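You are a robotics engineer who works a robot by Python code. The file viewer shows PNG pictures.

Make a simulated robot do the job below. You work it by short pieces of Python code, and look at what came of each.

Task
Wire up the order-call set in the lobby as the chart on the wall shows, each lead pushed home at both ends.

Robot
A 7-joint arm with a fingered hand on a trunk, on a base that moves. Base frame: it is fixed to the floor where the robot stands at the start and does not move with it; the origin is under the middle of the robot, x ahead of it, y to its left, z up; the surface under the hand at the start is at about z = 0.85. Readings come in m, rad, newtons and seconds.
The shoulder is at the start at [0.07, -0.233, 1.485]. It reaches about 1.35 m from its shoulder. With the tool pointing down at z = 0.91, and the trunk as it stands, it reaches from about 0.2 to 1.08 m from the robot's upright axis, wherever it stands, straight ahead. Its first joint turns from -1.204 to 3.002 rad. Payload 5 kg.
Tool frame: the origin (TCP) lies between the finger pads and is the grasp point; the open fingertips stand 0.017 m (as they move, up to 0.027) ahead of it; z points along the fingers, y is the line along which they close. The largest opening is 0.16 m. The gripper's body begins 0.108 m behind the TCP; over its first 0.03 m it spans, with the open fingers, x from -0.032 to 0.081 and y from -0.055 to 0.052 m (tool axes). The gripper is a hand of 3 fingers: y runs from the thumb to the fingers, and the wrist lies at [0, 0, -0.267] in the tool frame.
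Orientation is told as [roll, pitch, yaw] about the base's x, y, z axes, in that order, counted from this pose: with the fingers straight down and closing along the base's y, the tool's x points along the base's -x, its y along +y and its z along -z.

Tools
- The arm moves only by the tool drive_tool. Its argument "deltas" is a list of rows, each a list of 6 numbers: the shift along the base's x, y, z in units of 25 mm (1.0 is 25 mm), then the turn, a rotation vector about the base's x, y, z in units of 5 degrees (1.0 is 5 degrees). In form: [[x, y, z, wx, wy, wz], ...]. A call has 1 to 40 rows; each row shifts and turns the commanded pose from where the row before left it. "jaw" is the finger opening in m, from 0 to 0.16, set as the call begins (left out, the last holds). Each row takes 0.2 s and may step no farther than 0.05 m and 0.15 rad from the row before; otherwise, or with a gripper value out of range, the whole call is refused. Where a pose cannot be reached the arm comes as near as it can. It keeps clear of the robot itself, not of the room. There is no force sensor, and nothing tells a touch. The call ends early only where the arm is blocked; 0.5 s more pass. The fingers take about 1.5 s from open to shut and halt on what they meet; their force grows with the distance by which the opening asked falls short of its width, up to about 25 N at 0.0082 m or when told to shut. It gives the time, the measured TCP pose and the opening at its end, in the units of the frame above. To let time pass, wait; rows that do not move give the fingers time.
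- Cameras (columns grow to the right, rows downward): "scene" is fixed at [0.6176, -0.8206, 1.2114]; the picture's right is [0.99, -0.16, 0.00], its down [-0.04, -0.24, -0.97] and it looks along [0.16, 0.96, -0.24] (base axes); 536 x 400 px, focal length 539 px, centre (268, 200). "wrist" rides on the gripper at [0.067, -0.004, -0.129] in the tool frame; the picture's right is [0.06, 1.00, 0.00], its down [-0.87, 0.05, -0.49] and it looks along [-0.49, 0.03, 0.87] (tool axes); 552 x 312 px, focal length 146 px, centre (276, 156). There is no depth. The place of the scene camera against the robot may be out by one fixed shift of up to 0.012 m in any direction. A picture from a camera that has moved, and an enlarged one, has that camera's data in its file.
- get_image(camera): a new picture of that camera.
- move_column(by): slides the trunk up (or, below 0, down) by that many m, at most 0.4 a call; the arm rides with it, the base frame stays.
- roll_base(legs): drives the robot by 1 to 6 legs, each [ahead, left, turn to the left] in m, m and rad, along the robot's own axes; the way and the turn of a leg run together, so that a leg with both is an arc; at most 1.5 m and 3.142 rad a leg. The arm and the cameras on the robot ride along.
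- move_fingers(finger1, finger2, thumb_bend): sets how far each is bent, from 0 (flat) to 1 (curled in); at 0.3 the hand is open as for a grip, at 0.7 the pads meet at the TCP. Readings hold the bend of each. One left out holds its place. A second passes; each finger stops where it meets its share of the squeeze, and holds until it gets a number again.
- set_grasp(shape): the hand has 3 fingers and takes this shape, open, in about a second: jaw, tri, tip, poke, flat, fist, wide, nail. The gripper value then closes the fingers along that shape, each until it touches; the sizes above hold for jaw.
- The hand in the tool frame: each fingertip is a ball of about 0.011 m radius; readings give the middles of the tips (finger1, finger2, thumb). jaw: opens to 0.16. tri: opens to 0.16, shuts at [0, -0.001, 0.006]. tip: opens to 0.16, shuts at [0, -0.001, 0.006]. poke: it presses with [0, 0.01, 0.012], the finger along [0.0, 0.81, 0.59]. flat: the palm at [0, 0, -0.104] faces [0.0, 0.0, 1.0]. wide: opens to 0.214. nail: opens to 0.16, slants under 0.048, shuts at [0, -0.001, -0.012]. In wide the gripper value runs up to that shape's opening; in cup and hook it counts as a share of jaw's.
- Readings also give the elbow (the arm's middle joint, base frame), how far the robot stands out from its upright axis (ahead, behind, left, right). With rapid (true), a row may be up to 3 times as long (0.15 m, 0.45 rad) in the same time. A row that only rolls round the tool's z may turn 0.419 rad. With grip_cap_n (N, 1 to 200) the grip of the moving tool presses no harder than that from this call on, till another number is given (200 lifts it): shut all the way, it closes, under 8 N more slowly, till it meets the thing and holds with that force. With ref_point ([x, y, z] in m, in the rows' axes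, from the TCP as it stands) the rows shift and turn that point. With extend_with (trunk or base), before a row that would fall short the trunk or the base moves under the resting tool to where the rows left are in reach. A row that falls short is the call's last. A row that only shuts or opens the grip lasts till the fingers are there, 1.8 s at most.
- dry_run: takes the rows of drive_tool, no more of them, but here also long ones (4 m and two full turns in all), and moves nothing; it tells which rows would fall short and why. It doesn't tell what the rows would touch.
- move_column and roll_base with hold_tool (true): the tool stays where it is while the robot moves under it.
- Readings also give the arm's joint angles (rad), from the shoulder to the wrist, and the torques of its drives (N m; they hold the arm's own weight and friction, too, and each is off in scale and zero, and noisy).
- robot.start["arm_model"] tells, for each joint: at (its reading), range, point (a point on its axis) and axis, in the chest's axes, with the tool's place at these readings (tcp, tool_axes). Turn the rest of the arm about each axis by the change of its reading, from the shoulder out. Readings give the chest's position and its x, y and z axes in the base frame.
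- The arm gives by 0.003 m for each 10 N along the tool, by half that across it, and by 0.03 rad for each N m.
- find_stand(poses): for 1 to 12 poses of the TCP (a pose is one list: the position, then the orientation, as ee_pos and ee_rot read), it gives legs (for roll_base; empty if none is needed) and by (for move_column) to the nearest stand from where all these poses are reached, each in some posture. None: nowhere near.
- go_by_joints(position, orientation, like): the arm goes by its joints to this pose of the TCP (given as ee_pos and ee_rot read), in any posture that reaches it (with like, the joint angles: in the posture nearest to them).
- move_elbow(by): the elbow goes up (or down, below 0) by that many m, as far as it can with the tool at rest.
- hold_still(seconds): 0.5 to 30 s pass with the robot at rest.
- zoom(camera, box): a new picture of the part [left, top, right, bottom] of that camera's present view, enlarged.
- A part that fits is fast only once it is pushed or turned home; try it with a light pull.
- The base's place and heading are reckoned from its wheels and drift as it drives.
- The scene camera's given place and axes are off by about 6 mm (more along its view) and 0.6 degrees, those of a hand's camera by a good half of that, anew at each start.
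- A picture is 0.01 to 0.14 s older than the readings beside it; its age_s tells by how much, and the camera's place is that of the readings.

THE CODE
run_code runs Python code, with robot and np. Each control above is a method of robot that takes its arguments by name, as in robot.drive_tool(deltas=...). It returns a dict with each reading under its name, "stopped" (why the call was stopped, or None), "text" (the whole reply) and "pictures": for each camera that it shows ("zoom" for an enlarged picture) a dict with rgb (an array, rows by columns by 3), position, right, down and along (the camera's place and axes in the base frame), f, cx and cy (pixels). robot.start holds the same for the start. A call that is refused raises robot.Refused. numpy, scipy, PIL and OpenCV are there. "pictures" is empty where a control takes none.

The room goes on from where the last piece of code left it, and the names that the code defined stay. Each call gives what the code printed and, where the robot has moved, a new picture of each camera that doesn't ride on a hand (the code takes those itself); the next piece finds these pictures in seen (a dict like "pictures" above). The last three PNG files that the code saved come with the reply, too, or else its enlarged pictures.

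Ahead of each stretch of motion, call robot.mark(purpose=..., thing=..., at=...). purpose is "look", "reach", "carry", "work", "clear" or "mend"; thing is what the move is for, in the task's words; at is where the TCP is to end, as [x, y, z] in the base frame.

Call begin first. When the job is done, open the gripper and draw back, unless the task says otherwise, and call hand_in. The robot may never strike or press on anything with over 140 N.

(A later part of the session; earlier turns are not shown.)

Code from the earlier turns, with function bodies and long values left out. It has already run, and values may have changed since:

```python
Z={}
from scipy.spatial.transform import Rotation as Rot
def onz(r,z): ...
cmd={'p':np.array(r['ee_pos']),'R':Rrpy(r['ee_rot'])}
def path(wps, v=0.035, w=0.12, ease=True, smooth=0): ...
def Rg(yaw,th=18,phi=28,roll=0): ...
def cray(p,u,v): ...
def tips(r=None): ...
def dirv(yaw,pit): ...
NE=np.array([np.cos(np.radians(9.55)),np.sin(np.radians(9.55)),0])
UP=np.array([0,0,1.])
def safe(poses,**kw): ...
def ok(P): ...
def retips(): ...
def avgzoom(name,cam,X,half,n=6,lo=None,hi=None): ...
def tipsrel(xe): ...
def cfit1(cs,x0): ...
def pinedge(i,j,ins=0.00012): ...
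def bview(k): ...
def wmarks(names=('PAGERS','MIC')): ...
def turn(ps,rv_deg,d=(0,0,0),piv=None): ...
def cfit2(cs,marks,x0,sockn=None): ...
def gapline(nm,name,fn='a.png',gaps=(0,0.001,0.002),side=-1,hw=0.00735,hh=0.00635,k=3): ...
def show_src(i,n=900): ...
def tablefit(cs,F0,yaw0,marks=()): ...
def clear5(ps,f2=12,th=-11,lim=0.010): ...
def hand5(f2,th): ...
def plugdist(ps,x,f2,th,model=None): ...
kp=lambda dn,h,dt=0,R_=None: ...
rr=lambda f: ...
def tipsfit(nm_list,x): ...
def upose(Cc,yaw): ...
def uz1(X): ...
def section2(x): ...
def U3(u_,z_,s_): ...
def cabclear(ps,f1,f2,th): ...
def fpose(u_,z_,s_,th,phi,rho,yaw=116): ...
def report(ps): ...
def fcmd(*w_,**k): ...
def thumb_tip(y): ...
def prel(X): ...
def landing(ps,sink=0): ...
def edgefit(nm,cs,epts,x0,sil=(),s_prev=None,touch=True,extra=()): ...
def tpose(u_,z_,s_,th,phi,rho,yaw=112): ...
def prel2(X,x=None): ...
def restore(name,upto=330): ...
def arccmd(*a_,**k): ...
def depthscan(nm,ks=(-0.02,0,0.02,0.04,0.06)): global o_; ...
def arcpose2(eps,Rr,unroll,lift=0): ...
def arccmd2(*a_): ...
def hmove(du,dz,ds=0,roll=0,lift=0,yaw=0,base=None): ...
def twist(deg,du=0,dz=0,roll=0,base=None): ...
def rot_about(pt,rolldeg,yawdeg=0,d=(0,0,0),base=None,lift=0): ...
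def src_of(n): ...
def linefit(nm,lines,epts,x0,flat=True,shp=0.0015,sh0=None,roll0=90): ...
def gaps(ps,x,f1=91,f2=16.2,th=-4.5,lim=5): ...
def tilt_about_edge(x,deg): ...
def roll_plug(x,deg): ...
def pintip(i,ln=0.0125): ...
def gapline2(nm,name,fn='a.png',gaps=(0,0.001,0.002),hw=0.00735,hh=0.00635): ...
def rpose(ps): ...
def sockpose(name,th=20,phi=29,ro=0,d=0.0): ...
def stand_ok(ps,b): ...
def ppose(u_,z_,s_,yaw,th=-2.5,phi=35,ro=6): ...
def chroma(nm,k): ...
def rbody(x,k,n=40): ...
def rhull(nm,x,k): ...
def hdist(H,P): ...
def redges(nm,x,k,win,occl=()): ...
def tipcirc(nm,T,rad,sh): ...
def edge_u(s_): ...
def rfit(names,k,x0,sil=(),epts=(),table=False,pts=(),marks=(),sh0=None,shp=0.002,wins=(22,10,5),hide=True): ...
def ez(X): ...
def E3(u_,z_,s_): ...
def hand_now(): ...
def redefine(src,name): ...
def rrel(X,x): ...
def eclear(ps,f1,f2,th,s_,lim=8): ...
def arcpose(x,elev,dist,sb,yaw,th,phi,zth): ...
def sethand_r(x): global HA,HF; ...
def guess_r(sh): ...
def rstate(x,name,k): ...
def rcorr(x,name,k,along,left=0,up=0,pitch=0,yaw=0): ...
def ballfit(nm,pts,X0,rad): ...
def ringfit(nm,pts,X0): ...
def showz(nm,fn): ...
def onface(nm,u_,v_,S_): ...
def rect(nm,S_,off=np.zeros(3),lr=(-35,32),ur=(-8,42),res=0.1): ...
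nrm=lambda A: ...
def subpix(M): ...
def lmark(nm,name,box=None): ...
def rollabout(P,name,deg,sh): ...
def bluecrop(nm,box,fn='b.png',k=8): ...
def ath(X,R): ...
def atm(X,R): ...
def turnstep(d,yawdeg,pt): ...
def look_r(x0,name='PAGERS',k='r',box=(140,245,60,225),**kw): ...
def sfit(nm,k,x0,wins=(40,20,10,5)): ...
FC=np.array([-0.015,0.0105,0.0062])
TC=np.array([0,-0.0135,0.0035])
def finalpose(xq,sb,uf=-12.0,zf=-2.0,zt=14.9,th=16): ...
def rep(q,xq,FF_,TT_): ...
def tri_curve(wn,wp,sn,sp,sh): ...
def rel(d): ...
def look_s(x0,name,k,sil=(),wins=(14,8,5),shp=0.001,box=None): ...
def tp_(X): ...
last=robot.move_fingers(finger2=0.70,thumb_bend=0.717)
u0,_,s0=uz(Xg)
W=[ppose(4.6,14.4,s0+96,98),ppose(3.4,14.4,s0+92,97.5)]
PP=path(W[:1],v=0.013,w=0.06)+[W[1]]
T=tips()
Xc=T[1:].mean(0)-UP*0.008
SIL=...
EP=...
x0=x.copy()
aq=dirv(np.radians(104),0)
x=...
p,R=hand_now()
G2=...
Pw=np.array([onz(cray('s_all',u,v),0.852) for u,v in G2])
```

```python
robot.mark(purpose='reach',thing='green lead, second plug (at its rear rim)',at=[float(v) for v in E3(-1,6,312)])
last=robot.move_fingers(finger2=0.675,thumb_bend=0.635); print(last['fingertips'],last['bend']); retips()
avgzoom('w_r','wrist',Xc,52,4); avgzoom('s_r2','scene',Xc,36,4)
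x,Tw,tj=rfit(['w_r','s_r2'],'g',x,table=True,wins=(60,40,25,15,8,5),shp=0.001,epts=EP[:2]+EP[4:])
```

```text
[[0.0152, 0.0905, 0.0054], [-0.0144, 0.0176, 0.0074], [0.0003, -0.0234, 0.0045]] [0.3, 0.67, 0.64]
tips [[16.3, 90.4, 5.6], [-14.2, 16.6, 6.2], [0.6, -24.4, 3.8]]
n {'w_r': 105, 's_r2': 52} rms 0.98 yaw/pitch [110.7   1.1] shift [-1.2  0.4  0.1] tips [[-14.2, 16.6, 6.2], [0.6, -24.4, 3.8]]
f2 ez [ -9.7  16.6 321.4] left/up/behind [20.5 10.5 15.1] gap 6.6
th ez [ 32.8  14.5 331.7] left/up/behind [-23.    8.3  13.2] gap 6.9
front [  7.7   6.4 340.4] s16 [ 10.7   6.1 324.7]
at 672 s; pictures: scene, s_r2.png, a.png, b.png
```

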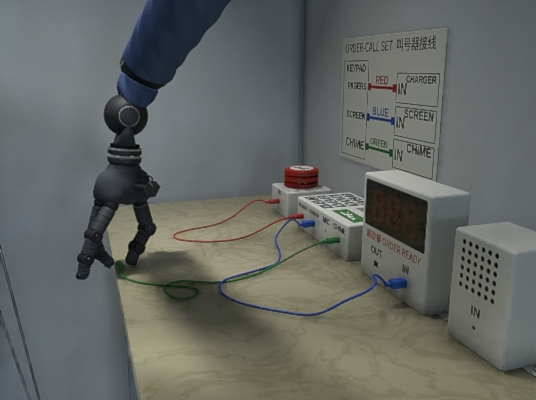

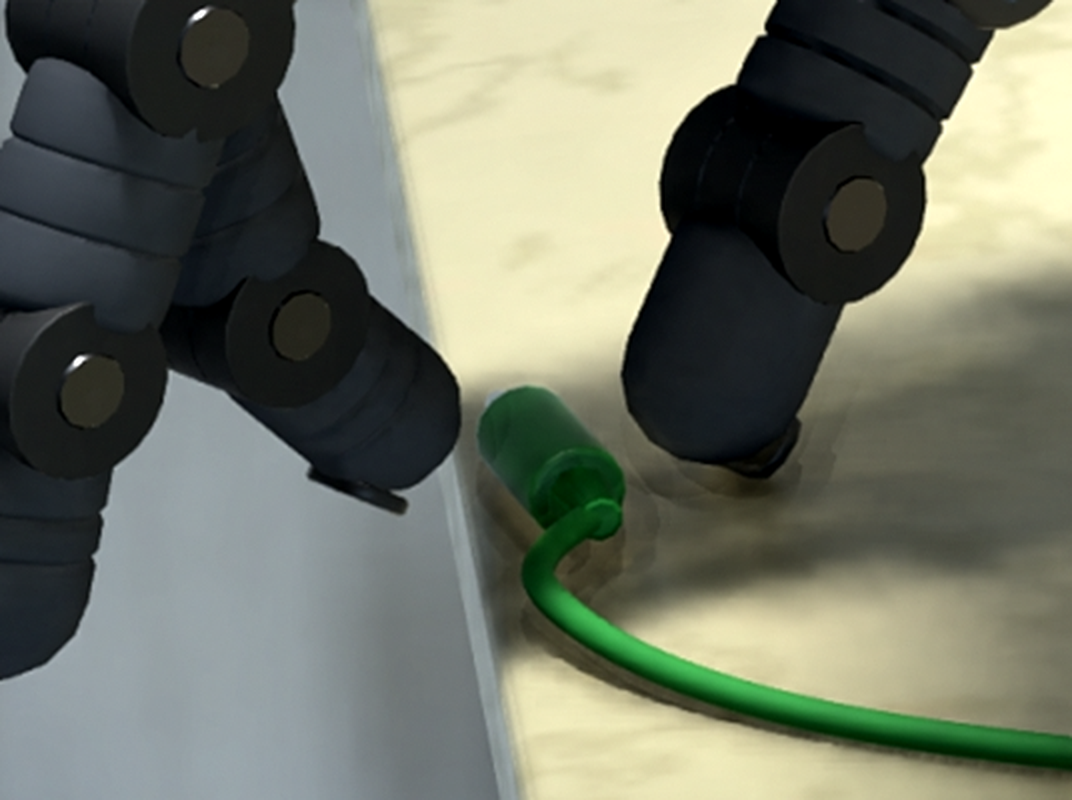

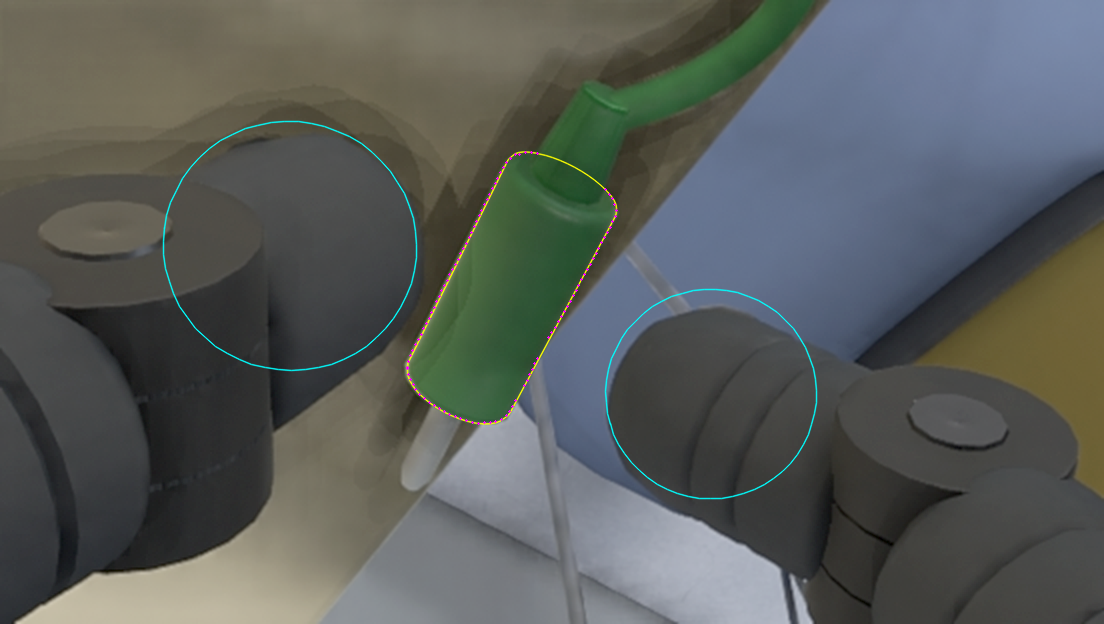

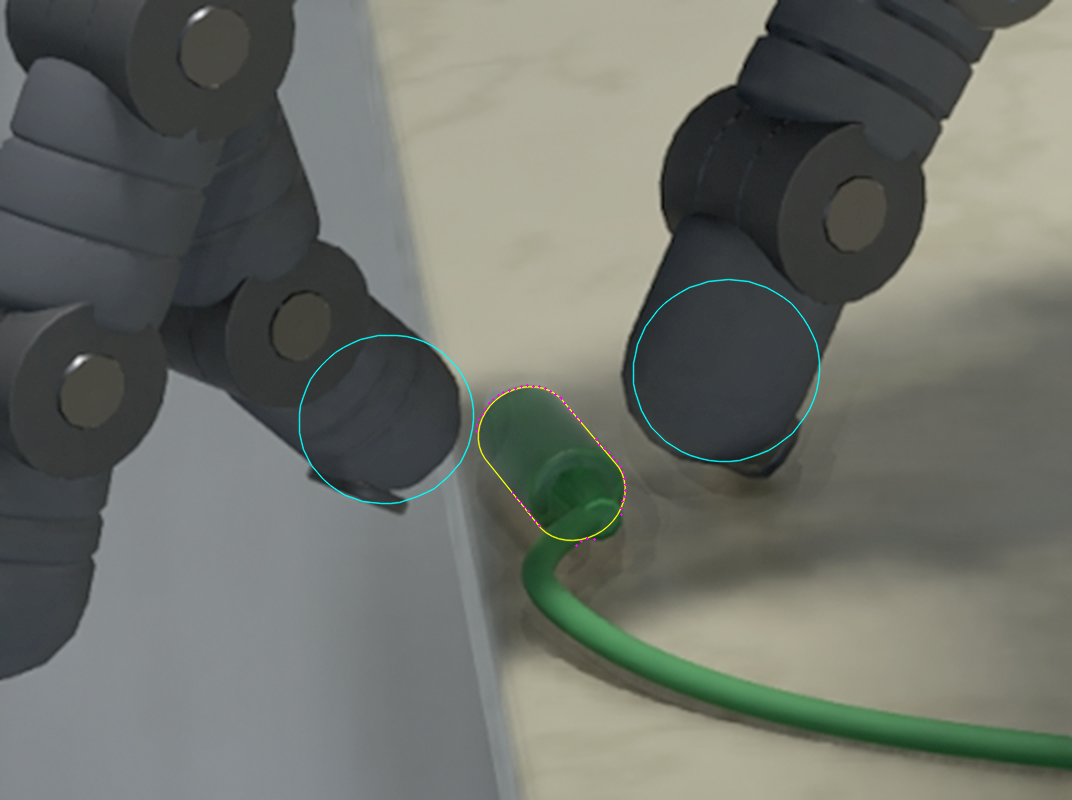

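```python
def edgepts(nm,guess,hw=14):
    A=Z[nm]['rgb']; D=A[...,2]-A[...,0]; out=[]
    for u,v in guess:
        r=D[int(v/2),int(u/2)-hw:int(u/2)+hw]; g=np.abs(np.diff(r)); j=g.argmax(); lo,hi=max(j-2,0),j+3; c=(np.arange(len(g))[lo:hi]*g[lo:hi]).sum()/g[lo:hi].sum()
        out.append((nm,round(2*(int(u/2)-hw+c+1.0),1),2*int(v/2)+1))
    return out
EPw=edgepts('w_r',[(745,105),(690,172),(650,222),(400,522),(360,570),(325,612)]); print(EPw)
SIL=[('w_r',2,424,255),('w_r',2,407,190),('w_r',2,345,139),('w_r',2,397,330),('w_r',1,608,400),('w_r',1,626,342),('w_r',1,626,458),('s_r2',2,622,378),('s_r2',2,642,430),('s_r2',2,690,460),('s_r2',1,461,412),('s_r2',1,445,460),('s_r2',1,445,365)]
x,Tw,tj=rfit(['w_r','s_r2'],'g',x,table=True,wins=(10,8,5),shp=0.003,sil=SIL,epts=EPw+EP[5:],pts=[('w_r',-0.0358,606,97),('s_r2',-0.0358,602,519),('w_r',0.01225,417,477)])
p,R=hand_now(); dv=p+x[6:9]-cmd['p']; print('off',dv*1000,np.degrees(Rot.from_matrix(R@cmd['R'].T).as_rotvec()))
xq=x.copy(); xq[2]=0.8559; xq[4]=0; aq=dirv(xq[3],0); nq=np.cross(UP,aq)
FF=tj[0].copy(); TT=tj[1].copy()
def thpose(xq,left,z_,sb,R_):
    aq=dirv(xq[3],0); nq=np.cross(UP,aq); X=xq[:3]-aq*sb/1000+nq*left/1000; X[2]=0.8498+z_/1000
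    return (X-R_@TT,R_)
for q in [(p+x[6:9],R),thpose(xq,-18.5,15.6,21,Rg(99,0,35,2)),thpose(xq,-14.5,15.6,23.5,Rg(100,2,35,-2)),thpose(xq,-7,15.6,24,Rg(102,5,35,-7))]: rep(q,xq,FF,TT)
```

```text
[('w_r', np.float64(744.5), 105), ('w_r', np.float64(688.3), 173), ('w_r', np.float64(647.8), 223), ('w_r', np.float64(398.9), 523), ('w_r', np.float64(361.3), 571), ('w_r', np.float64(326.2), 613)]
n {'w_r': 105, 's_r2': 49} rms 0.52 yaw/pitch [110.9   0.6] shift [-1.4  0.8 -0.2] tips [[-15.3, 17.0, 6.0], [-0.1, -23.5, 4.1]]
f2 ez [-10.7  16.5 322.5] left/up/behind [21.4 10.4 14.1] gap 7.3
th ez [ 31.5  14.1 332.3] left/up/behind [-21.8   7.9  12.9] gap 5.6
front [  7.6   6.3 340.7] s16 [ 10.7   6.1 325. ]
off [-0.3761  0.2342  1.2544] [ 0.4401 -0.511   0.471 ]
[-0.9 22.1  5.8] f2 [21.4 10.4 14.2] gap 7.3 th [-21.8   8.   13. ] gap 5.6 {'th1': 1.6, 'thN': -0.6}
[ 0.4 23.1  2. ] f2 [24.8  9.  22.9] gap 9.9 th [-18.5   9.5  21. ] gap 3.2 {'th1': 3.1, 'thN': -0.0}
[ 1.6 24.1 -2.3] f2 [28.6  5.7 26.1] gap 12.7 th [-14.5   9.5  23.5] gap -0.3 {'th1': 3.1, 'thN': 0.6}
[ 3.9 26.1 -7.7] f2 [35.4  1.5 28.1] gap 18.9 th [-7.   9.5 24. ] gap -5.8 {'th1': 3.1, 'thN': 1.5}
at 672 s; pictures: a.png, b.png
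```

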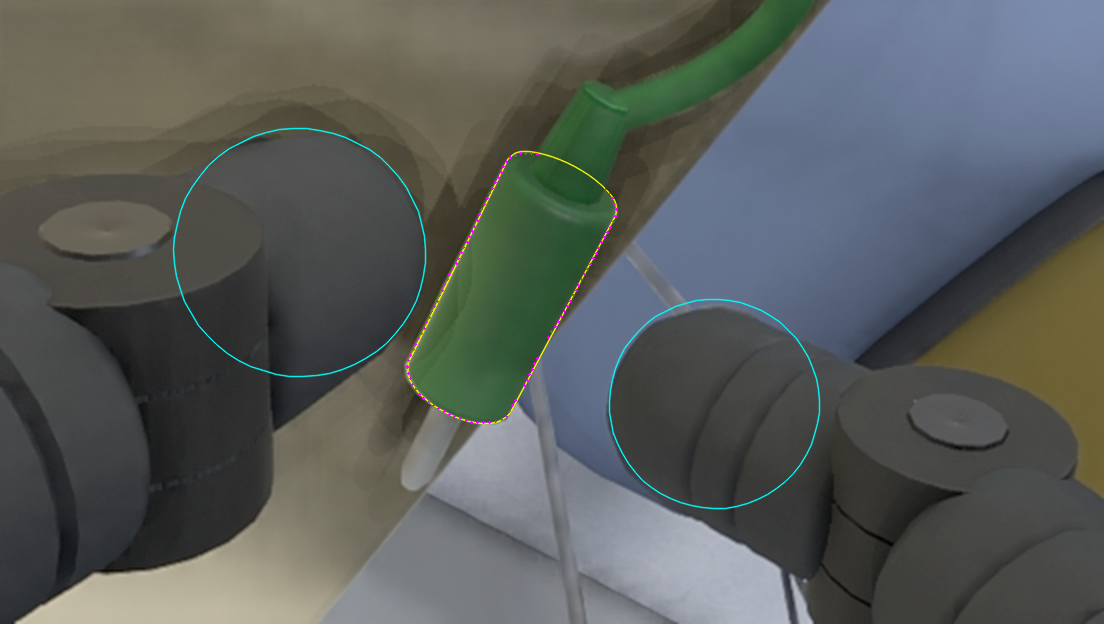

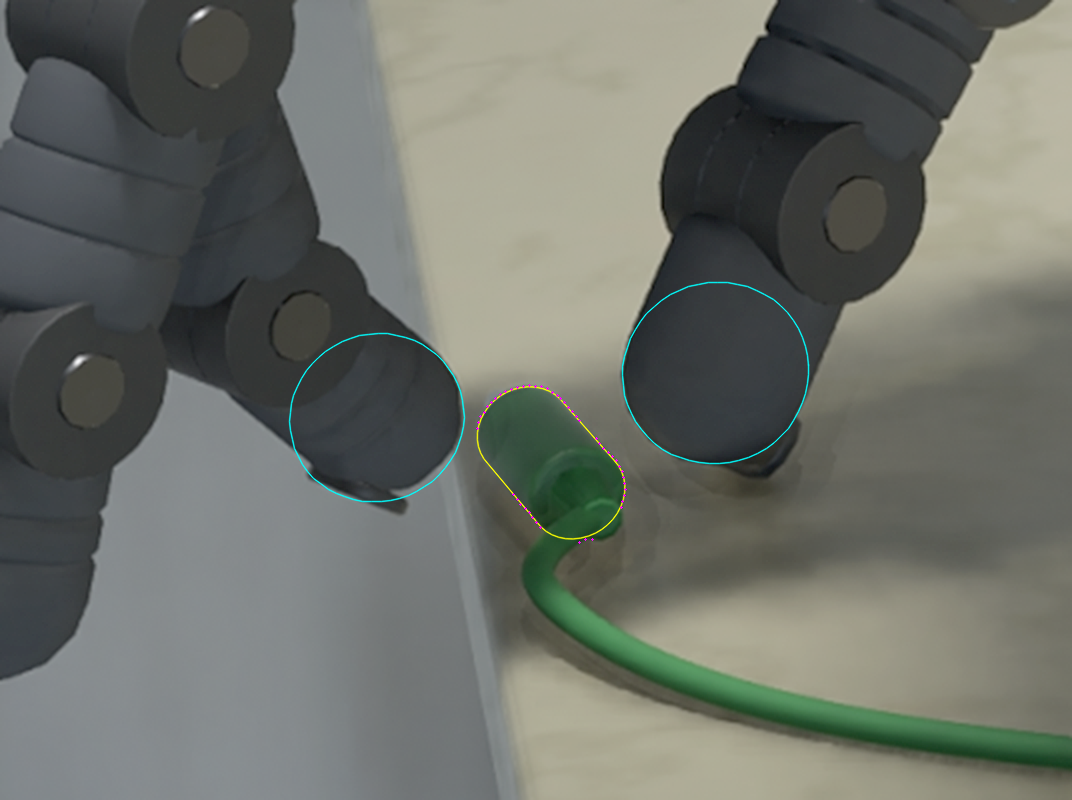

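```python
dRm=R@cmd['R'].T
Wq=[thpose(xq,-19.5,15.6,20,Rg(99,0,35,2)),thpose(xq,-15.5,15.5,23,Rg(100,2.5,35,-3)),thpose(xq,-7.6,15.3,23.5,Rg(102,6,35,-9))]
PP=path([(q[0]-dv,dRm.T@q[1]) for q in Wq],v=0.0035,w=0.06); print(len(PP))
robot.mark(purpose='carry',thing='green lead, second plug: nudge it to the counter edge',at=[float(v) for v in PP[-1][0]])
safe(PP); print(last['fingertips'],last['bend']); retips()
T=tips(); Xc=T[1:].mean(0)
avgzoom('w_r','wrist',Xc+aq*0.006,50,4); avgzoom('s_r2','scene',Xc,36,4)
```

```text
9
err mm [1.2 0.1 0.5] deg [ 0.01 -0.18  0.36]
[[0.0152, 0.0905, 0.0054], [-0.0144, 0.0176, 0.0074], [-0.0004, -0.0253, 0.0041]] [0.3, 0.67, 0.63]
tips [[16.1, 90.2, 5.8], [-14.2, 16.3, 6.4], [0.5, -26.8, 4.1]]
at 674 s; pictures: scene, w_r.png, s_r2.png
```

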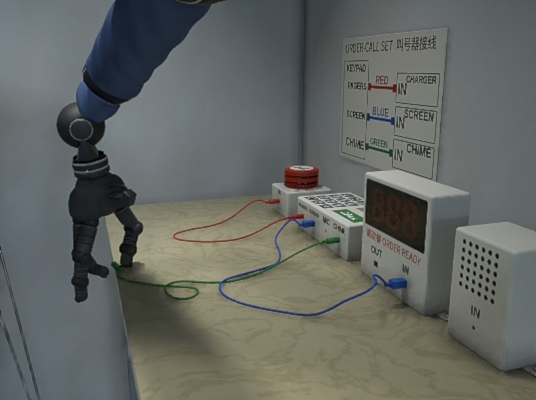

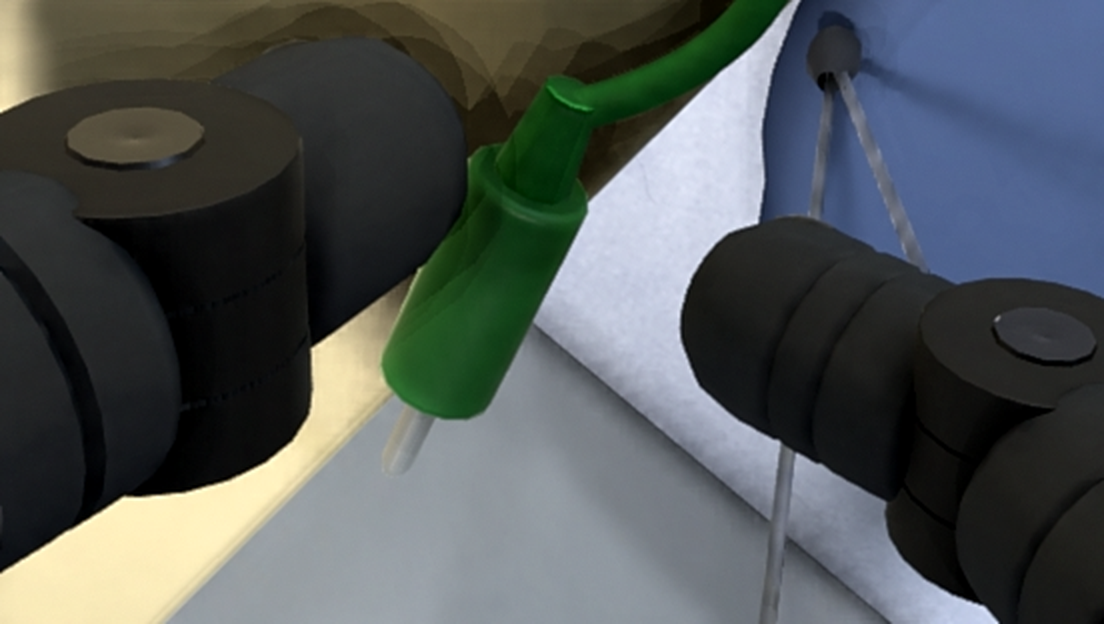

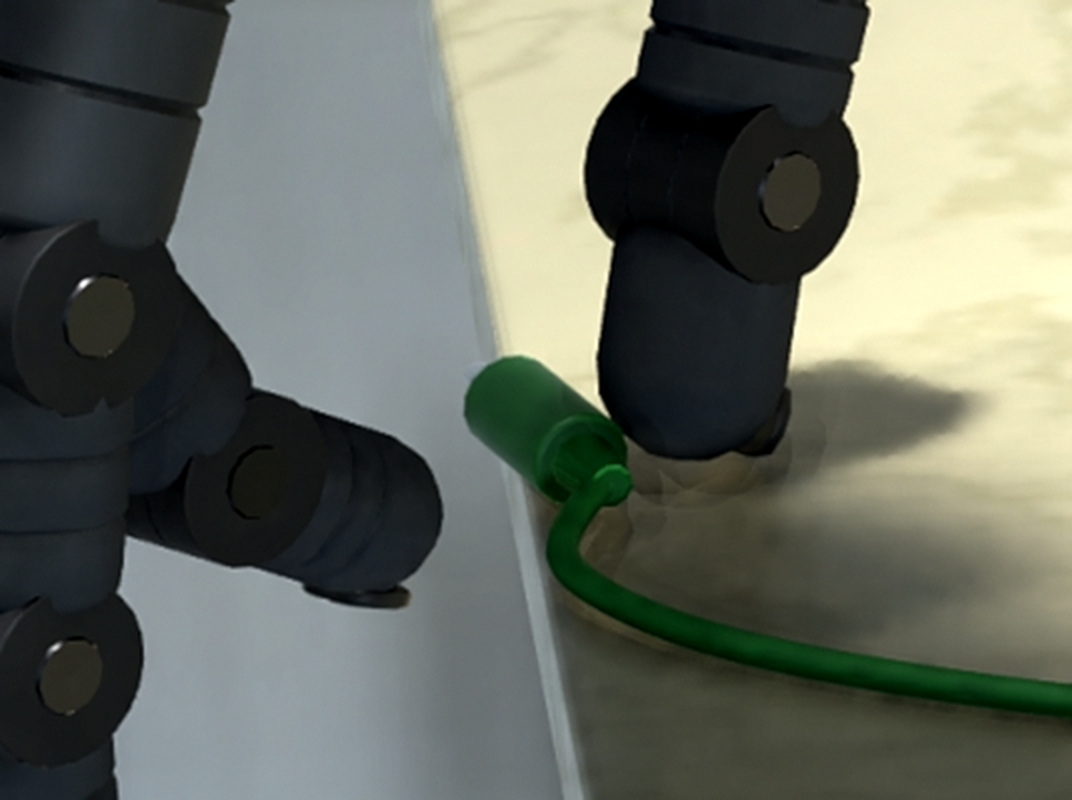

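```python
EPw=[('w_r',690,102),('w_r',640,152),('w_r',595,196),('w_r',385,408),('w_r',290,503),('w_r',178,617)]
EPs=[('s_r2',440,10),('s_r2',480,215),('s_r2',500,330),('s_r2',560,660),('s_r2',585,790)]
SIL=[('w_r',2,467,160),('w_r',2,450,98),('w_r',2,390,44),('w_r',2,440,240),('w_r',1,681,322),('w_r',1,700,260),('w_r',1,698,382),('s_r2',2,598,368),('s_r2',2,618,425),('s_r2',2,685,459),('s_r2',1,442,510),('s_r2',1,426,560),('s_r2',1,426,462)]
x0=xq.copy(); x0[:3]+=nq*0.008; x0[3]=np.radians(116)
x,Tw,tj=rfit(['w_r','s_r2'],'g',x0,table=True,wins=(40,25,15,8,5),shp=0.003,sil=SIL,epts=EPw+EPs,pts=[('w_r',-0.0358,572,93),('s_r2',-0.0358,610,485),('w_r',0.01225,397,461)])
p,R=hand_now(); dv=p+x[6:9]-cmd['p']; print('off',dv*1000,np.degrees(Rot.from_matrix(R@cmd['R'].T).as_rotvec()))
xq=x.copy(); xq[2]=0.8559; xq[4]=0; aq=dirv(xq[3],0); nq=np.cross(UP,aq); print('s28',ez(xq[:3]-aq*0.028))
FF=tj[0].copy(); TT=tj[1].copy()
PF,v=finalpose(xq,28.6,uf=-12.4,zf=-2.2,zt=14.2); print(v); rep(PF,xq,FC,TC); rep(PF,xq,FF,TT)
```

```text
n {'w_r': 89, 's_r2': 47} rms 0.57 yaw/pitch [116.3   0.5] shift [-3.2  1.2  1.5] tips [[-15.7, 16.7, 5.9], [-0.2, -25.8, 4.2]]
f2 ez [-21.5   4.8 306.4] left/up/behind [28.3 -1.2 24.1] gap 11.8
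th ez [ 20.8  14.2 319.7] left/up/behind [-16.    8.2  23.4] gap 0.4
front [ -1.1   6.2 337.6] s16 [  3.3   6.1 322.3]
off [-0.6502 -0.7022  0.114 ] [ 0.0087 -0.1776  0.3619]
s28 [  6.7   6.1 310.8]
[ 33.5729 -29.5592  20.0938]
[ 16.   33.6 -29.6] f2 [20.1 -8.3 28.6] gap 5.2 th [-3.1  8.1 28.6] gap -8.9 {'th1': 1.3, 'thN': 4.2, 'f2a': 2.0, 'f2N': 1.0}
[ 16.   33.6 -29.6] f2 [ 24.7 -11.5  31.5] gap 10.7 th [-11.3  14.2  21.7] gap 0.5 {'f2a': 4.9, 'f2N': 4.4}
at 674 s; pictures: a.png, b.png
```

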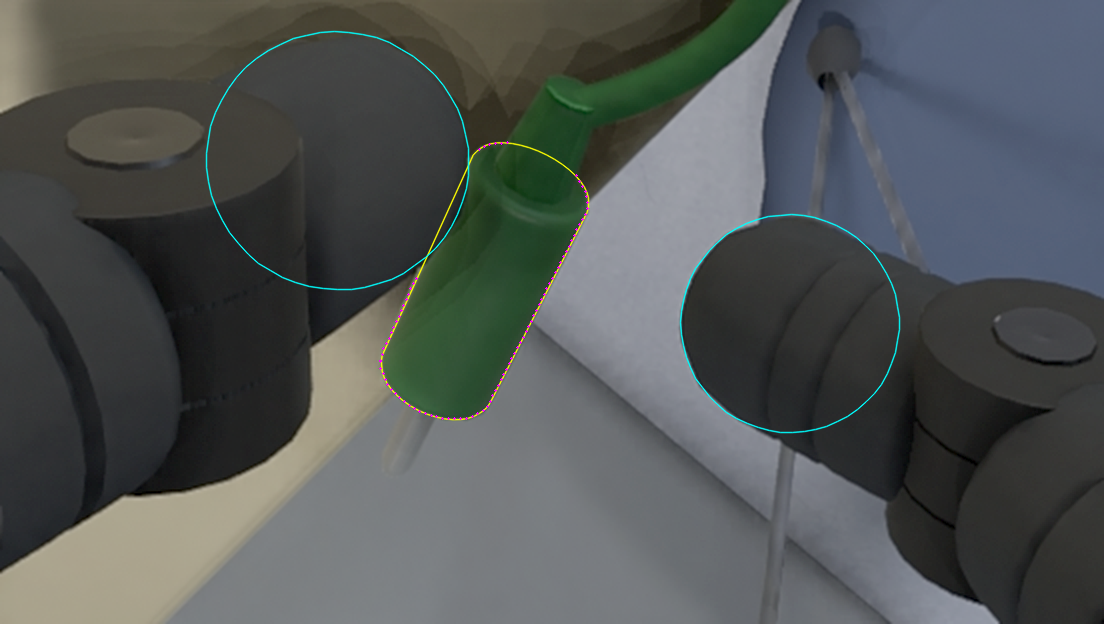

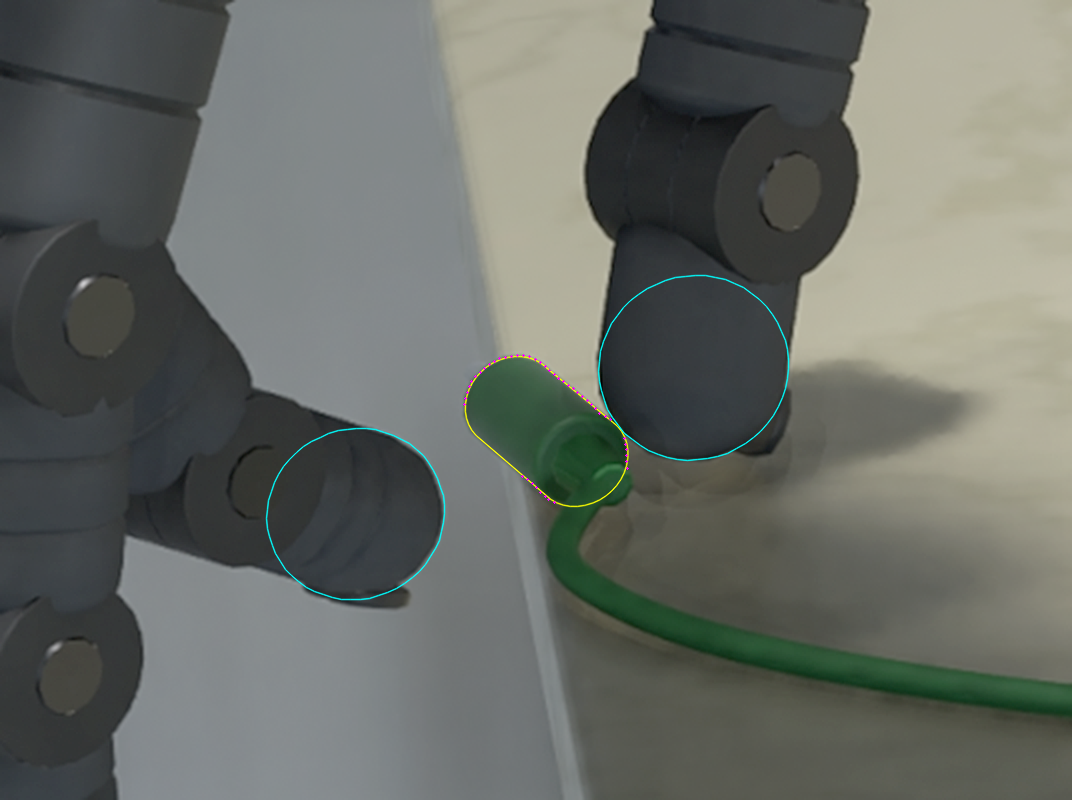

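```python
Rc_=R.copy(); r_=Rot.from_matrix(PF[1]@Rc_.T).as_rotvec(); Wq=[]
tF=rrel(PF[0]+PF[1]@TT,xq); aF=np.arctan2(tF[1],-tF[0]); a0=np.arctan2(8.2,16.0)
for f in (0.15,0.35,0.55,0.75,0.9):
    an=a0+(aF-a0)*f**1.25; Rq=Rot.from_rotvec(r_*f).as_matrix()@Rc_
    Wq.append(thpose(xq,-18.3*np.cos(an),6.1+18.3*np.sin(an),23.4+(tF[2]-23.4)*f,Rq))
for q in Wq+[PF]: rep(q,xq,FF,TT)
dRm=R@cmd['R'].T
PP=[(q[0]-dv,dRm.T@q[1]) for q in Wq]; print(ok(PP+[(PF[0]-dv,dRm.T@PF[1])]),[round(float(np.degrees(Rot.from_matrix(b[1]@a[1].T).magnitude())),1) for a,b in zip([(0,cmd['R'])]+PP,PP)])
```

```text
[  5.   23.  -12.8] f2 [27.7 -3.  25.3] gap 11.4 th [-15.9   9.   23.1] gap 0.7 {'th1': 2.7, 'thN': 1.9}
[  7.3  25.7 -16.9] f2 [27.2 -5.2 27.1] gap 11.2 th [-15.2  10.2  22.8] gap 0.7 {'th1': 3.9, 'thN': 3.9}
[  9.8  28.3 -20.9] f2 [26.5 -7.2 28.6] gap 11.0 th [-14.3  11.4  22.5] gap 0.7 {'th1': 5.2}
[ 12.4  30.8 -24.8] f2 [25.7 -9.1 30. ] gap 10.8 th [-13.1  12.7  22.1] gap 0.6 {}
[ 14.6  32.5 -27.7] f2 [ 25.  -10.5  30.9] gap 10.6 th [-12.1  13.7  21.9] gap 0.7 {'f2a': 5.5, 'f2N': 5.2}
[ 16.   33.6 -29.6] f2 [ 24.7 -11.5  31.5] gap 10.7 th [-11.3  14.2  21.7] gap 0.5 {'f2a': 4.9, 'f2N': 4.4}
OK [4.2, 5.6, 5.6, 5.6, 4.2]
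at 674 s; pictures: scene
```

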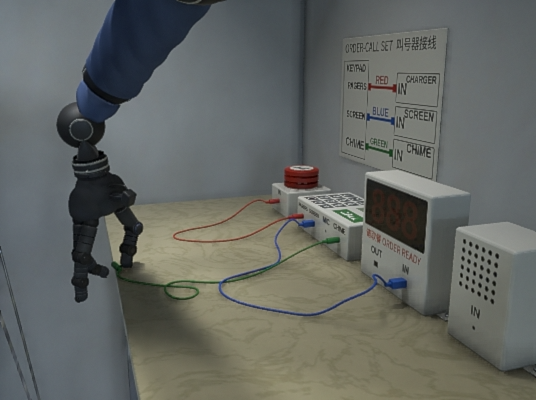

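```python
PP=path([(q[0]-dv+NE*0.0007,dRm.T@q[1]) for q in Wq],v=0.004,w=0.055); print(len(PP))
robot.mark(purpose='reach',thing='green lead, second plug (at its rear rim)',at=[float(v) for v in PF[0]-dv])
safe(PP); print(last['joint angles'],last['bend']); retips()
T=tips(); Xc=T[1:].mean(0)
avgzoom('w_r','wrist',Xc+aq*0.006,48,4); avgzoom('s_r2','scene',Xc,36,4)
```

```text
11
err mm [0.8 0.7 1. ] deg [ 0.19 -0.37 -0.01]
[1.054, 0.888, -2.044, 2.37, -0.269, -0.885, -1.958] [0.3, 0.67, 0.63]
tips [[16.2, 90.2, 6.0], [-14.1, 15.3, 6.8], [0.7, -26.9, 4.5]]
at 677 s; pictures: scene, w_r.png, s_r2.png
```

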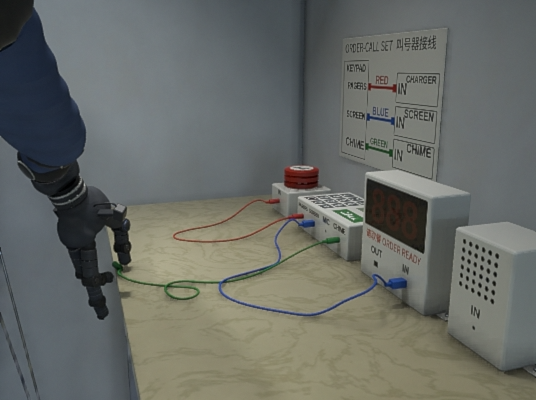

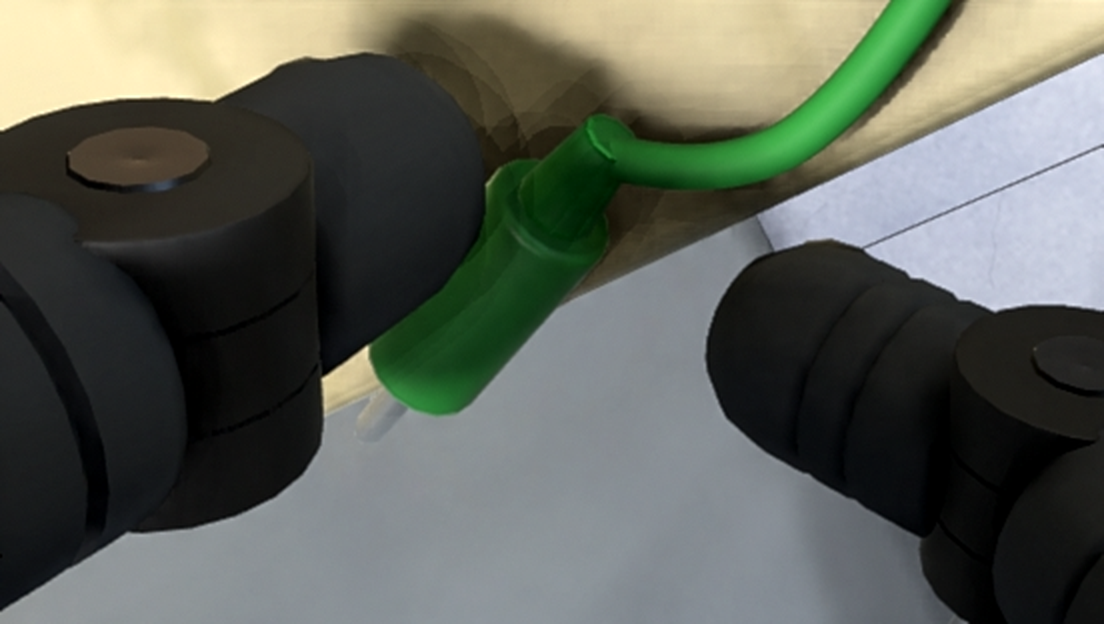

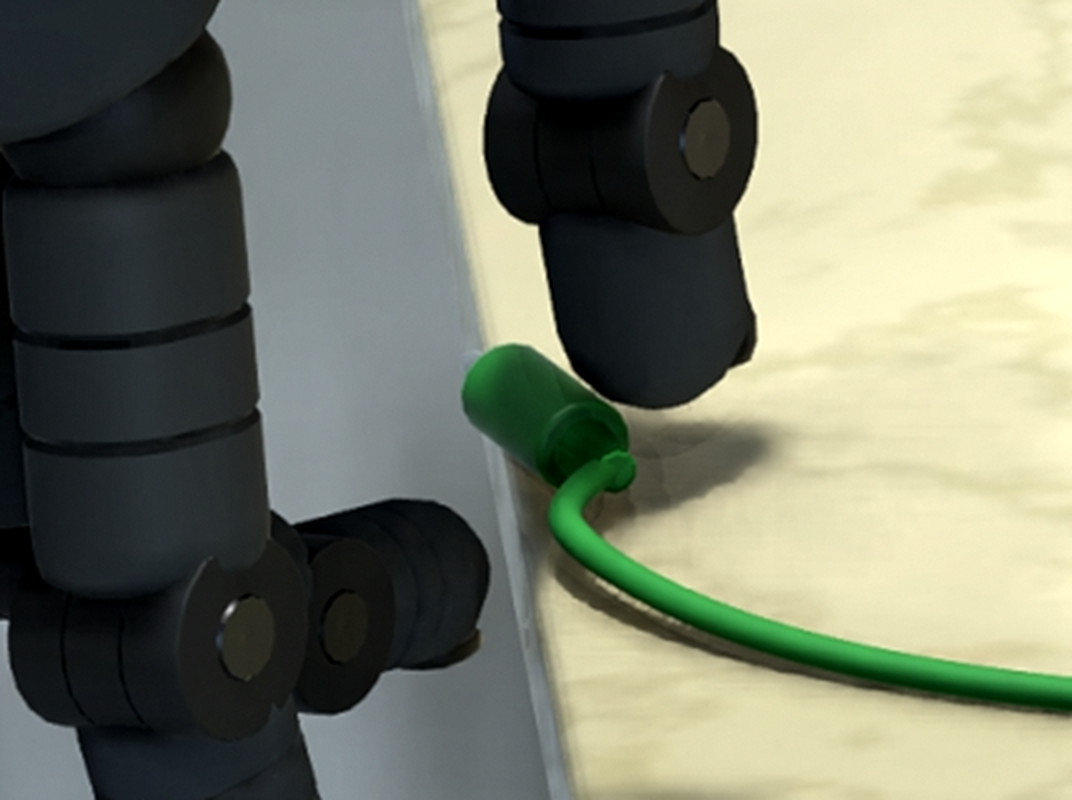

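```python
EPw=[('w_r',1098,54),('w_r',930,133),('w_r',760,212),('w_r',660,259),('w_r',572,300),('w_r',345,406)]
EPs=[('s_r2',424,10),('s_r2',458,185),('s_r2',482,310),('s_r2',556,670),('s_r2',578,790)]
SIL=[('w_r',2,485,185),('w_r',2,468,120),('w_r',2,405,62),('w_r',2,458,265),('w_r',1,706,350),('w_r',1,725,290),('w_r',1,724,410),('s_r2',2,568,355),('s_r2',2,600,395),('s_r2',2,660,408),('s_r2',2,712,390),('s_r2',1,490,575),('s_r2',1,472,527),('s_r2',1,480,615)]
x0=xq.copy(); x0[3]=np.radians(118)
x,Tw,tj=rfit(['w_r','s_r2'],'g',x0,table=True,wins=(30,15,8,5),shp=0.003,sil=SIL,epts=EPw+EPs,pts=[('w_r',-0.0358,610,140),('s_r2',-0.0358,615,471),('w_r',0.01225,370,428)])
p,R=hand_now(); dv=p+x[6:9]-cmd['p']; print('off',dv*1000,np.degrees(Rot.from_matrix(R@cmd['R'].T).as_rotvec()))
xq=x.copy(); xq[2]=0.8559; xq[4]=0; aq=dirv(xq[3],0); nq=np.cross(UP,aq); print('s28',ez(xq[:3]-aq*0.028))
FF=tj[0].copy(); TT=tj[1].copy()
rep((p+x[6:9],R),xq,FC,TC)
PF,v=finalpose(xq,28.6,uf=-12.4,zf=-2.2,zt=14.2); print(v); rep(PF,xq,FC,TC); rep(PF,xq,FF,TT)
```

```text
n {'w_r': 67, 's_r2': 52} rms 0.56 yaw/pitch [117.8   0.5] shift [-1.3  1.4  0.5] tips [[-16.1, 16.7, 5.6], [-0.7, -25.7, 4.4]]
f2 ez [-14.9  -4.2 301.5] left/up/behind [ 25.6 -10.2  30. ] gap 11.1
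th ez [ 18.4  19.6 320.8] left/up/behind [-11.9  13.6  21.9] gap 0.5
front [  0.4   6.2 338. ] s16 [  5.2   6.1 322.8]
off [ 0.5297 -0.057   0.0355] [ 0.1884 -0.3665 -0.0142]
s28 [  8.9   6.1 311.4]
[ 13.7  30.7 -28.3] f2 [20.4 -7.6 27.6] gap 5.3 th [-3.3  8.  28.9] gap -8.9 {'th1': 1.2, 'thN': 3.6, 'f2a': 0.3, 'f2N': -0.5}
[ 33.5729 -29.5592  22.5769]
[ 16.   33.6 -29.6] f2 [22.6 -8.3 28.6] gap 7.6 th [-0.6  8.1 28.6] gap -9.5 {'th1': 1.3, 'thN': 4.2, 'f2a': 2.0, 'f2N': 1.1}
[ 16.   33.6 -29.6] f2 [ 27.5 -11.2  31.2] gap 13.2 th [-8.6 14.  21.3] gap -1.2 {'f2a': 4.8, 'f2N': 4.3}
at 677 s; pictures: a.png, b.png
```

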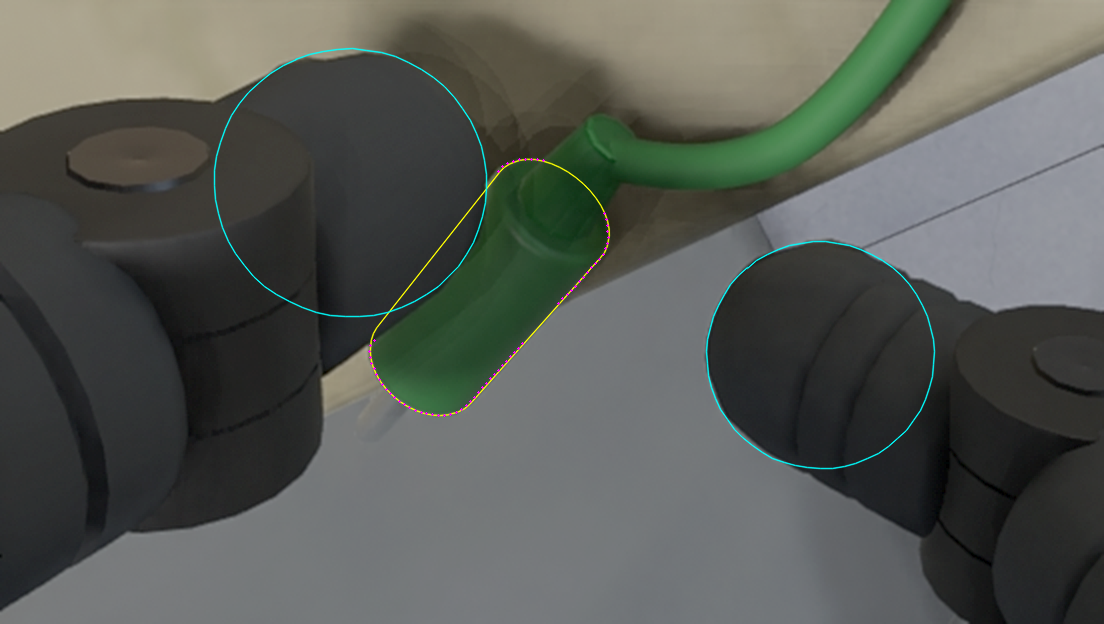

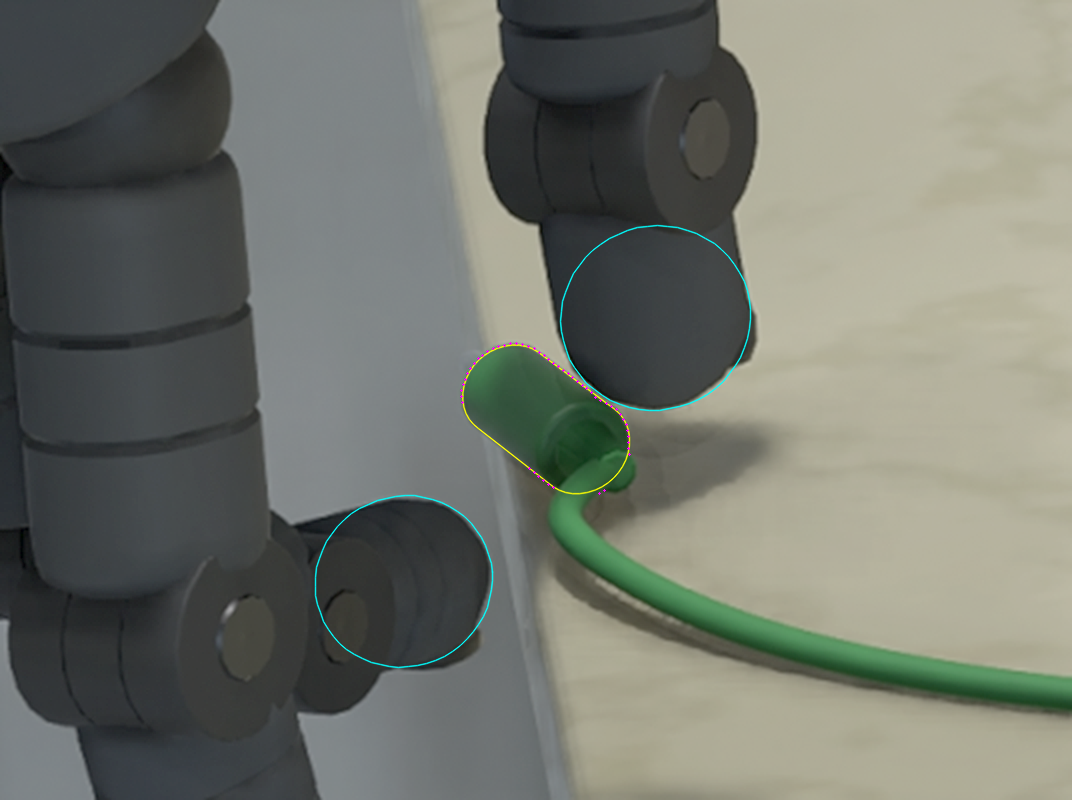

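```python
xq2=xq.copy(); piv=xq[:3]-aq*0.028; xq2[3]+=np.radians(1.5); xq2[:3]=piv+dirv(xq2[3],0)*0.028
PF,v=finalpose(xq2,28.0,uf=-11.7,zf=-2.2,zt=14.0); rep(PF,xq,FC,TC); rep(PF,xq,FF,TT)
dRm=R@cmd['R'].T; Pc_=(PF[0]-dv,dRm.T@PF[1])
robot.mark(purpose='reach',thing='green lead, second plug (at its rear rim)',at=[float(v) for v in Pc_[0]])
safe(path([Pc_],v=0.0015,w=0.03))
last=robot.move_fingers(finger2=0.70,thumb_bend=0.695); print(last['bend'],last['fingertips']); retips()
T=tips(); Xc=T[1:].mean(0)
avgzoom('w_r','wrist',Xc+aq*0.006,48,4); avgzoom('s_r2','scene',Xc,36,4)
```

```text
[ 16.7  34.9 -28.7] f2 [21.8 -8.3 28.6] gap 6.8 th [-1.5  7.9 28. ] gap -9.6 {'th1': 1.1, 'thN': 3.9, 'f2a': 1.3, 'f2N': 0.5}
[ 16.7  34.9 -28.7] f2 [ 26.8 -11.2  31.3] gap 12.5 th [-9.4 13.7 20.5] gap -1.0 {'f2a': 4.0, 'f2N': 3.7}
err mm [2.3 0.5 1.5] deg [ 0.21 -0.25 -0.06]
[0.3, 0.69, 0.68] [[0.0152, 0.0905, 0.0054], [-0.0139, 0.012, 0.0071], [-0.0002, -0.0137, 0.0043]]
tips [[16.4, 90.1, 6.2], [-14.1, 11.3, 6.7], [0.9, -14.9, 3.5]]
at 680 s; pictures: scene, w_r.png, s_r2.png
```

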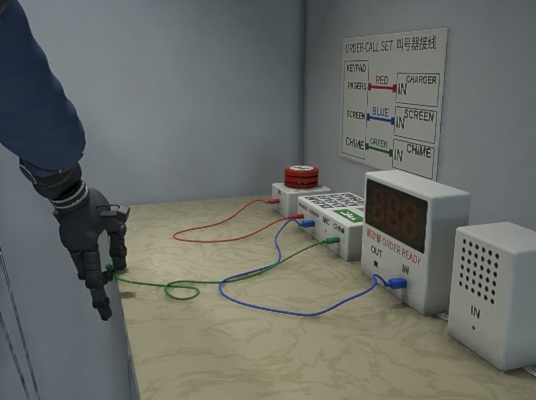

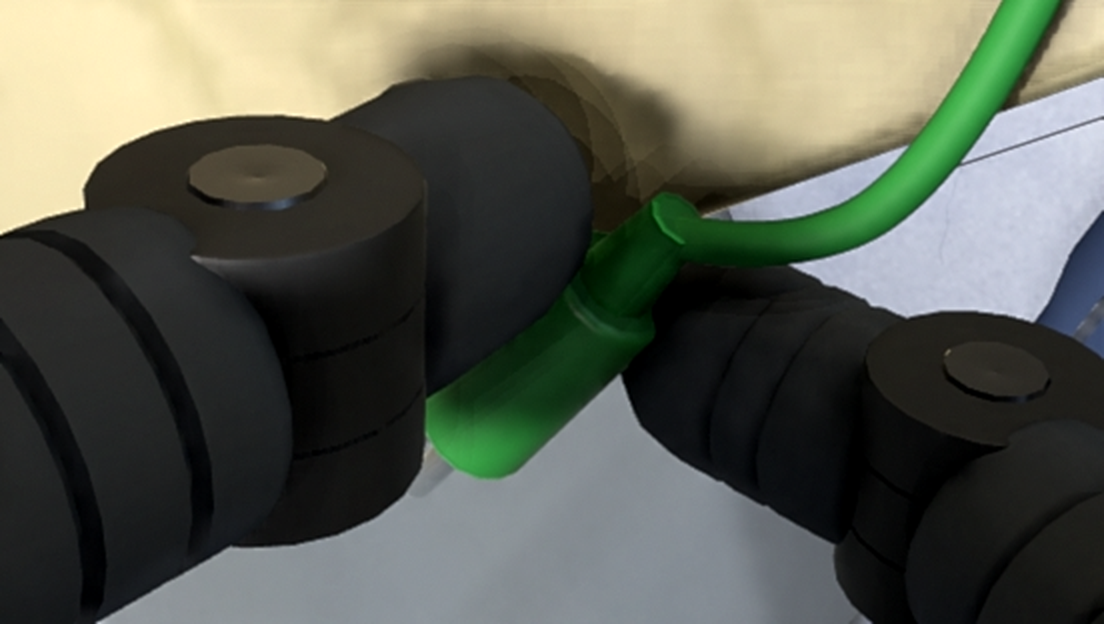

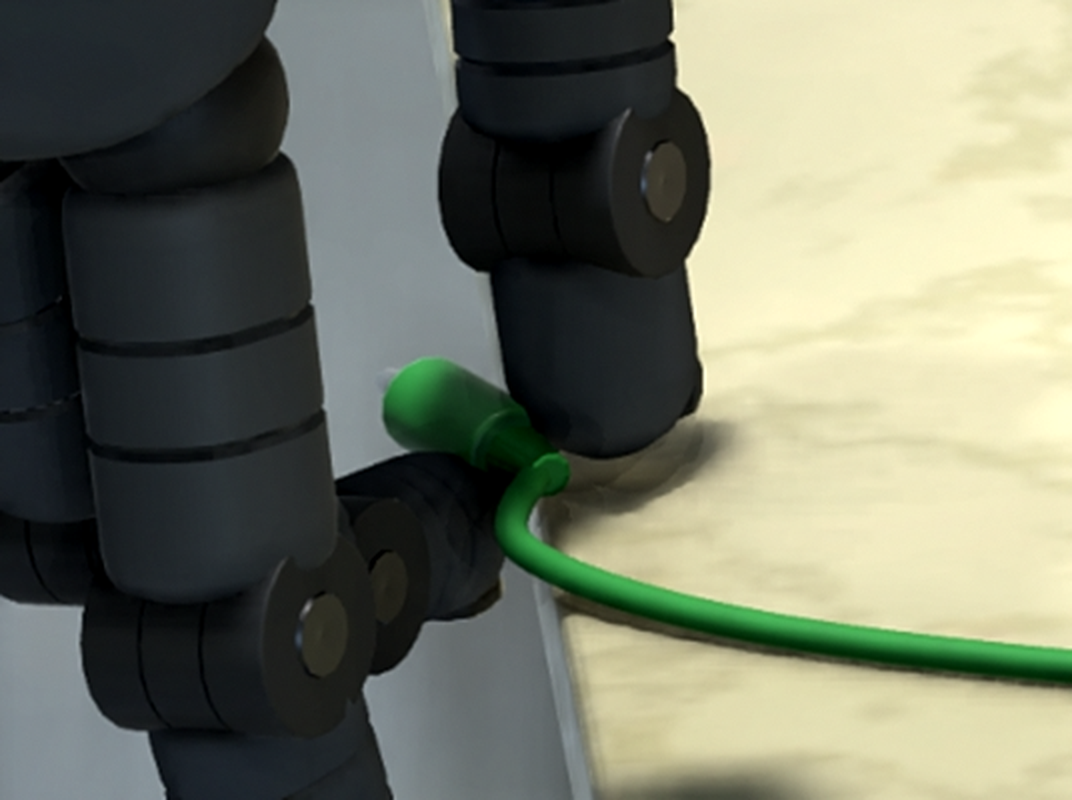

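```python
EPw=[('w_r',1098,79),('w_r',1010,110),('w_r',900,148),('w_r',800,183),('w_r',712,214)]
EPs=[('s_r2',445,10),('s_r2',500,310),('s_r2',566,660),('s_r2',594,790)]
SIL=[('w_r',2,592,208),('w_r',2,575,143),('w_r',2,512,85),('w_r',2,560,292),('w_r',1,622,378),('w_r',1,640,425),('s_r2',2,508,390),('s_r2',2,540,440),('s_r2',2,605,458),('s_r2',2,660,438),('s_r2',1,430,452),('s_r2',1,503,560)]
x0=x.copy(); x0[:3]+=nq*0.011; x0[3]=np.radians(121); x0[4]=np.radians(-5)
x,Tw,tj=rfit(['w_r','s_r2'],'g',x0,table=False,wins=(40,25,15,8,5),shp=0.002,sil=SIL,epts=EPw+EPs,pts=[('w_r',-0.0358,676,219),('s_r2',-0.0358,548,473),('w_r',0.01225,421,485)])
p,R=hand_now(); dv=p+x[6:9]-cmd['p']; print('off',dv*1000)
```

```text
n {'w_r': 39, 's_r2': 21} rms 0.84 yaw/pitch [121.3  -1.9] shift [-3.   4.9 -0.5] tips [[-15.9, 12.6, 5.9], [-0.5, -12.8, 4.0]]
f2 ez [-14.4  -3.9 307.3] left/up/behind [11.8 -8.4 23.9] gap -2.0
th ez [  8.9  12.3 316.3] left/up/behind [-13.1   7.9  24.7] gap -2.3
front [-12.1   3.7 334.1] s16 [ -6.3   4.2 319.2]
off [-1.0973  4.0967 -0.7817]
at 680 s; pictures: a.png, b.png
```

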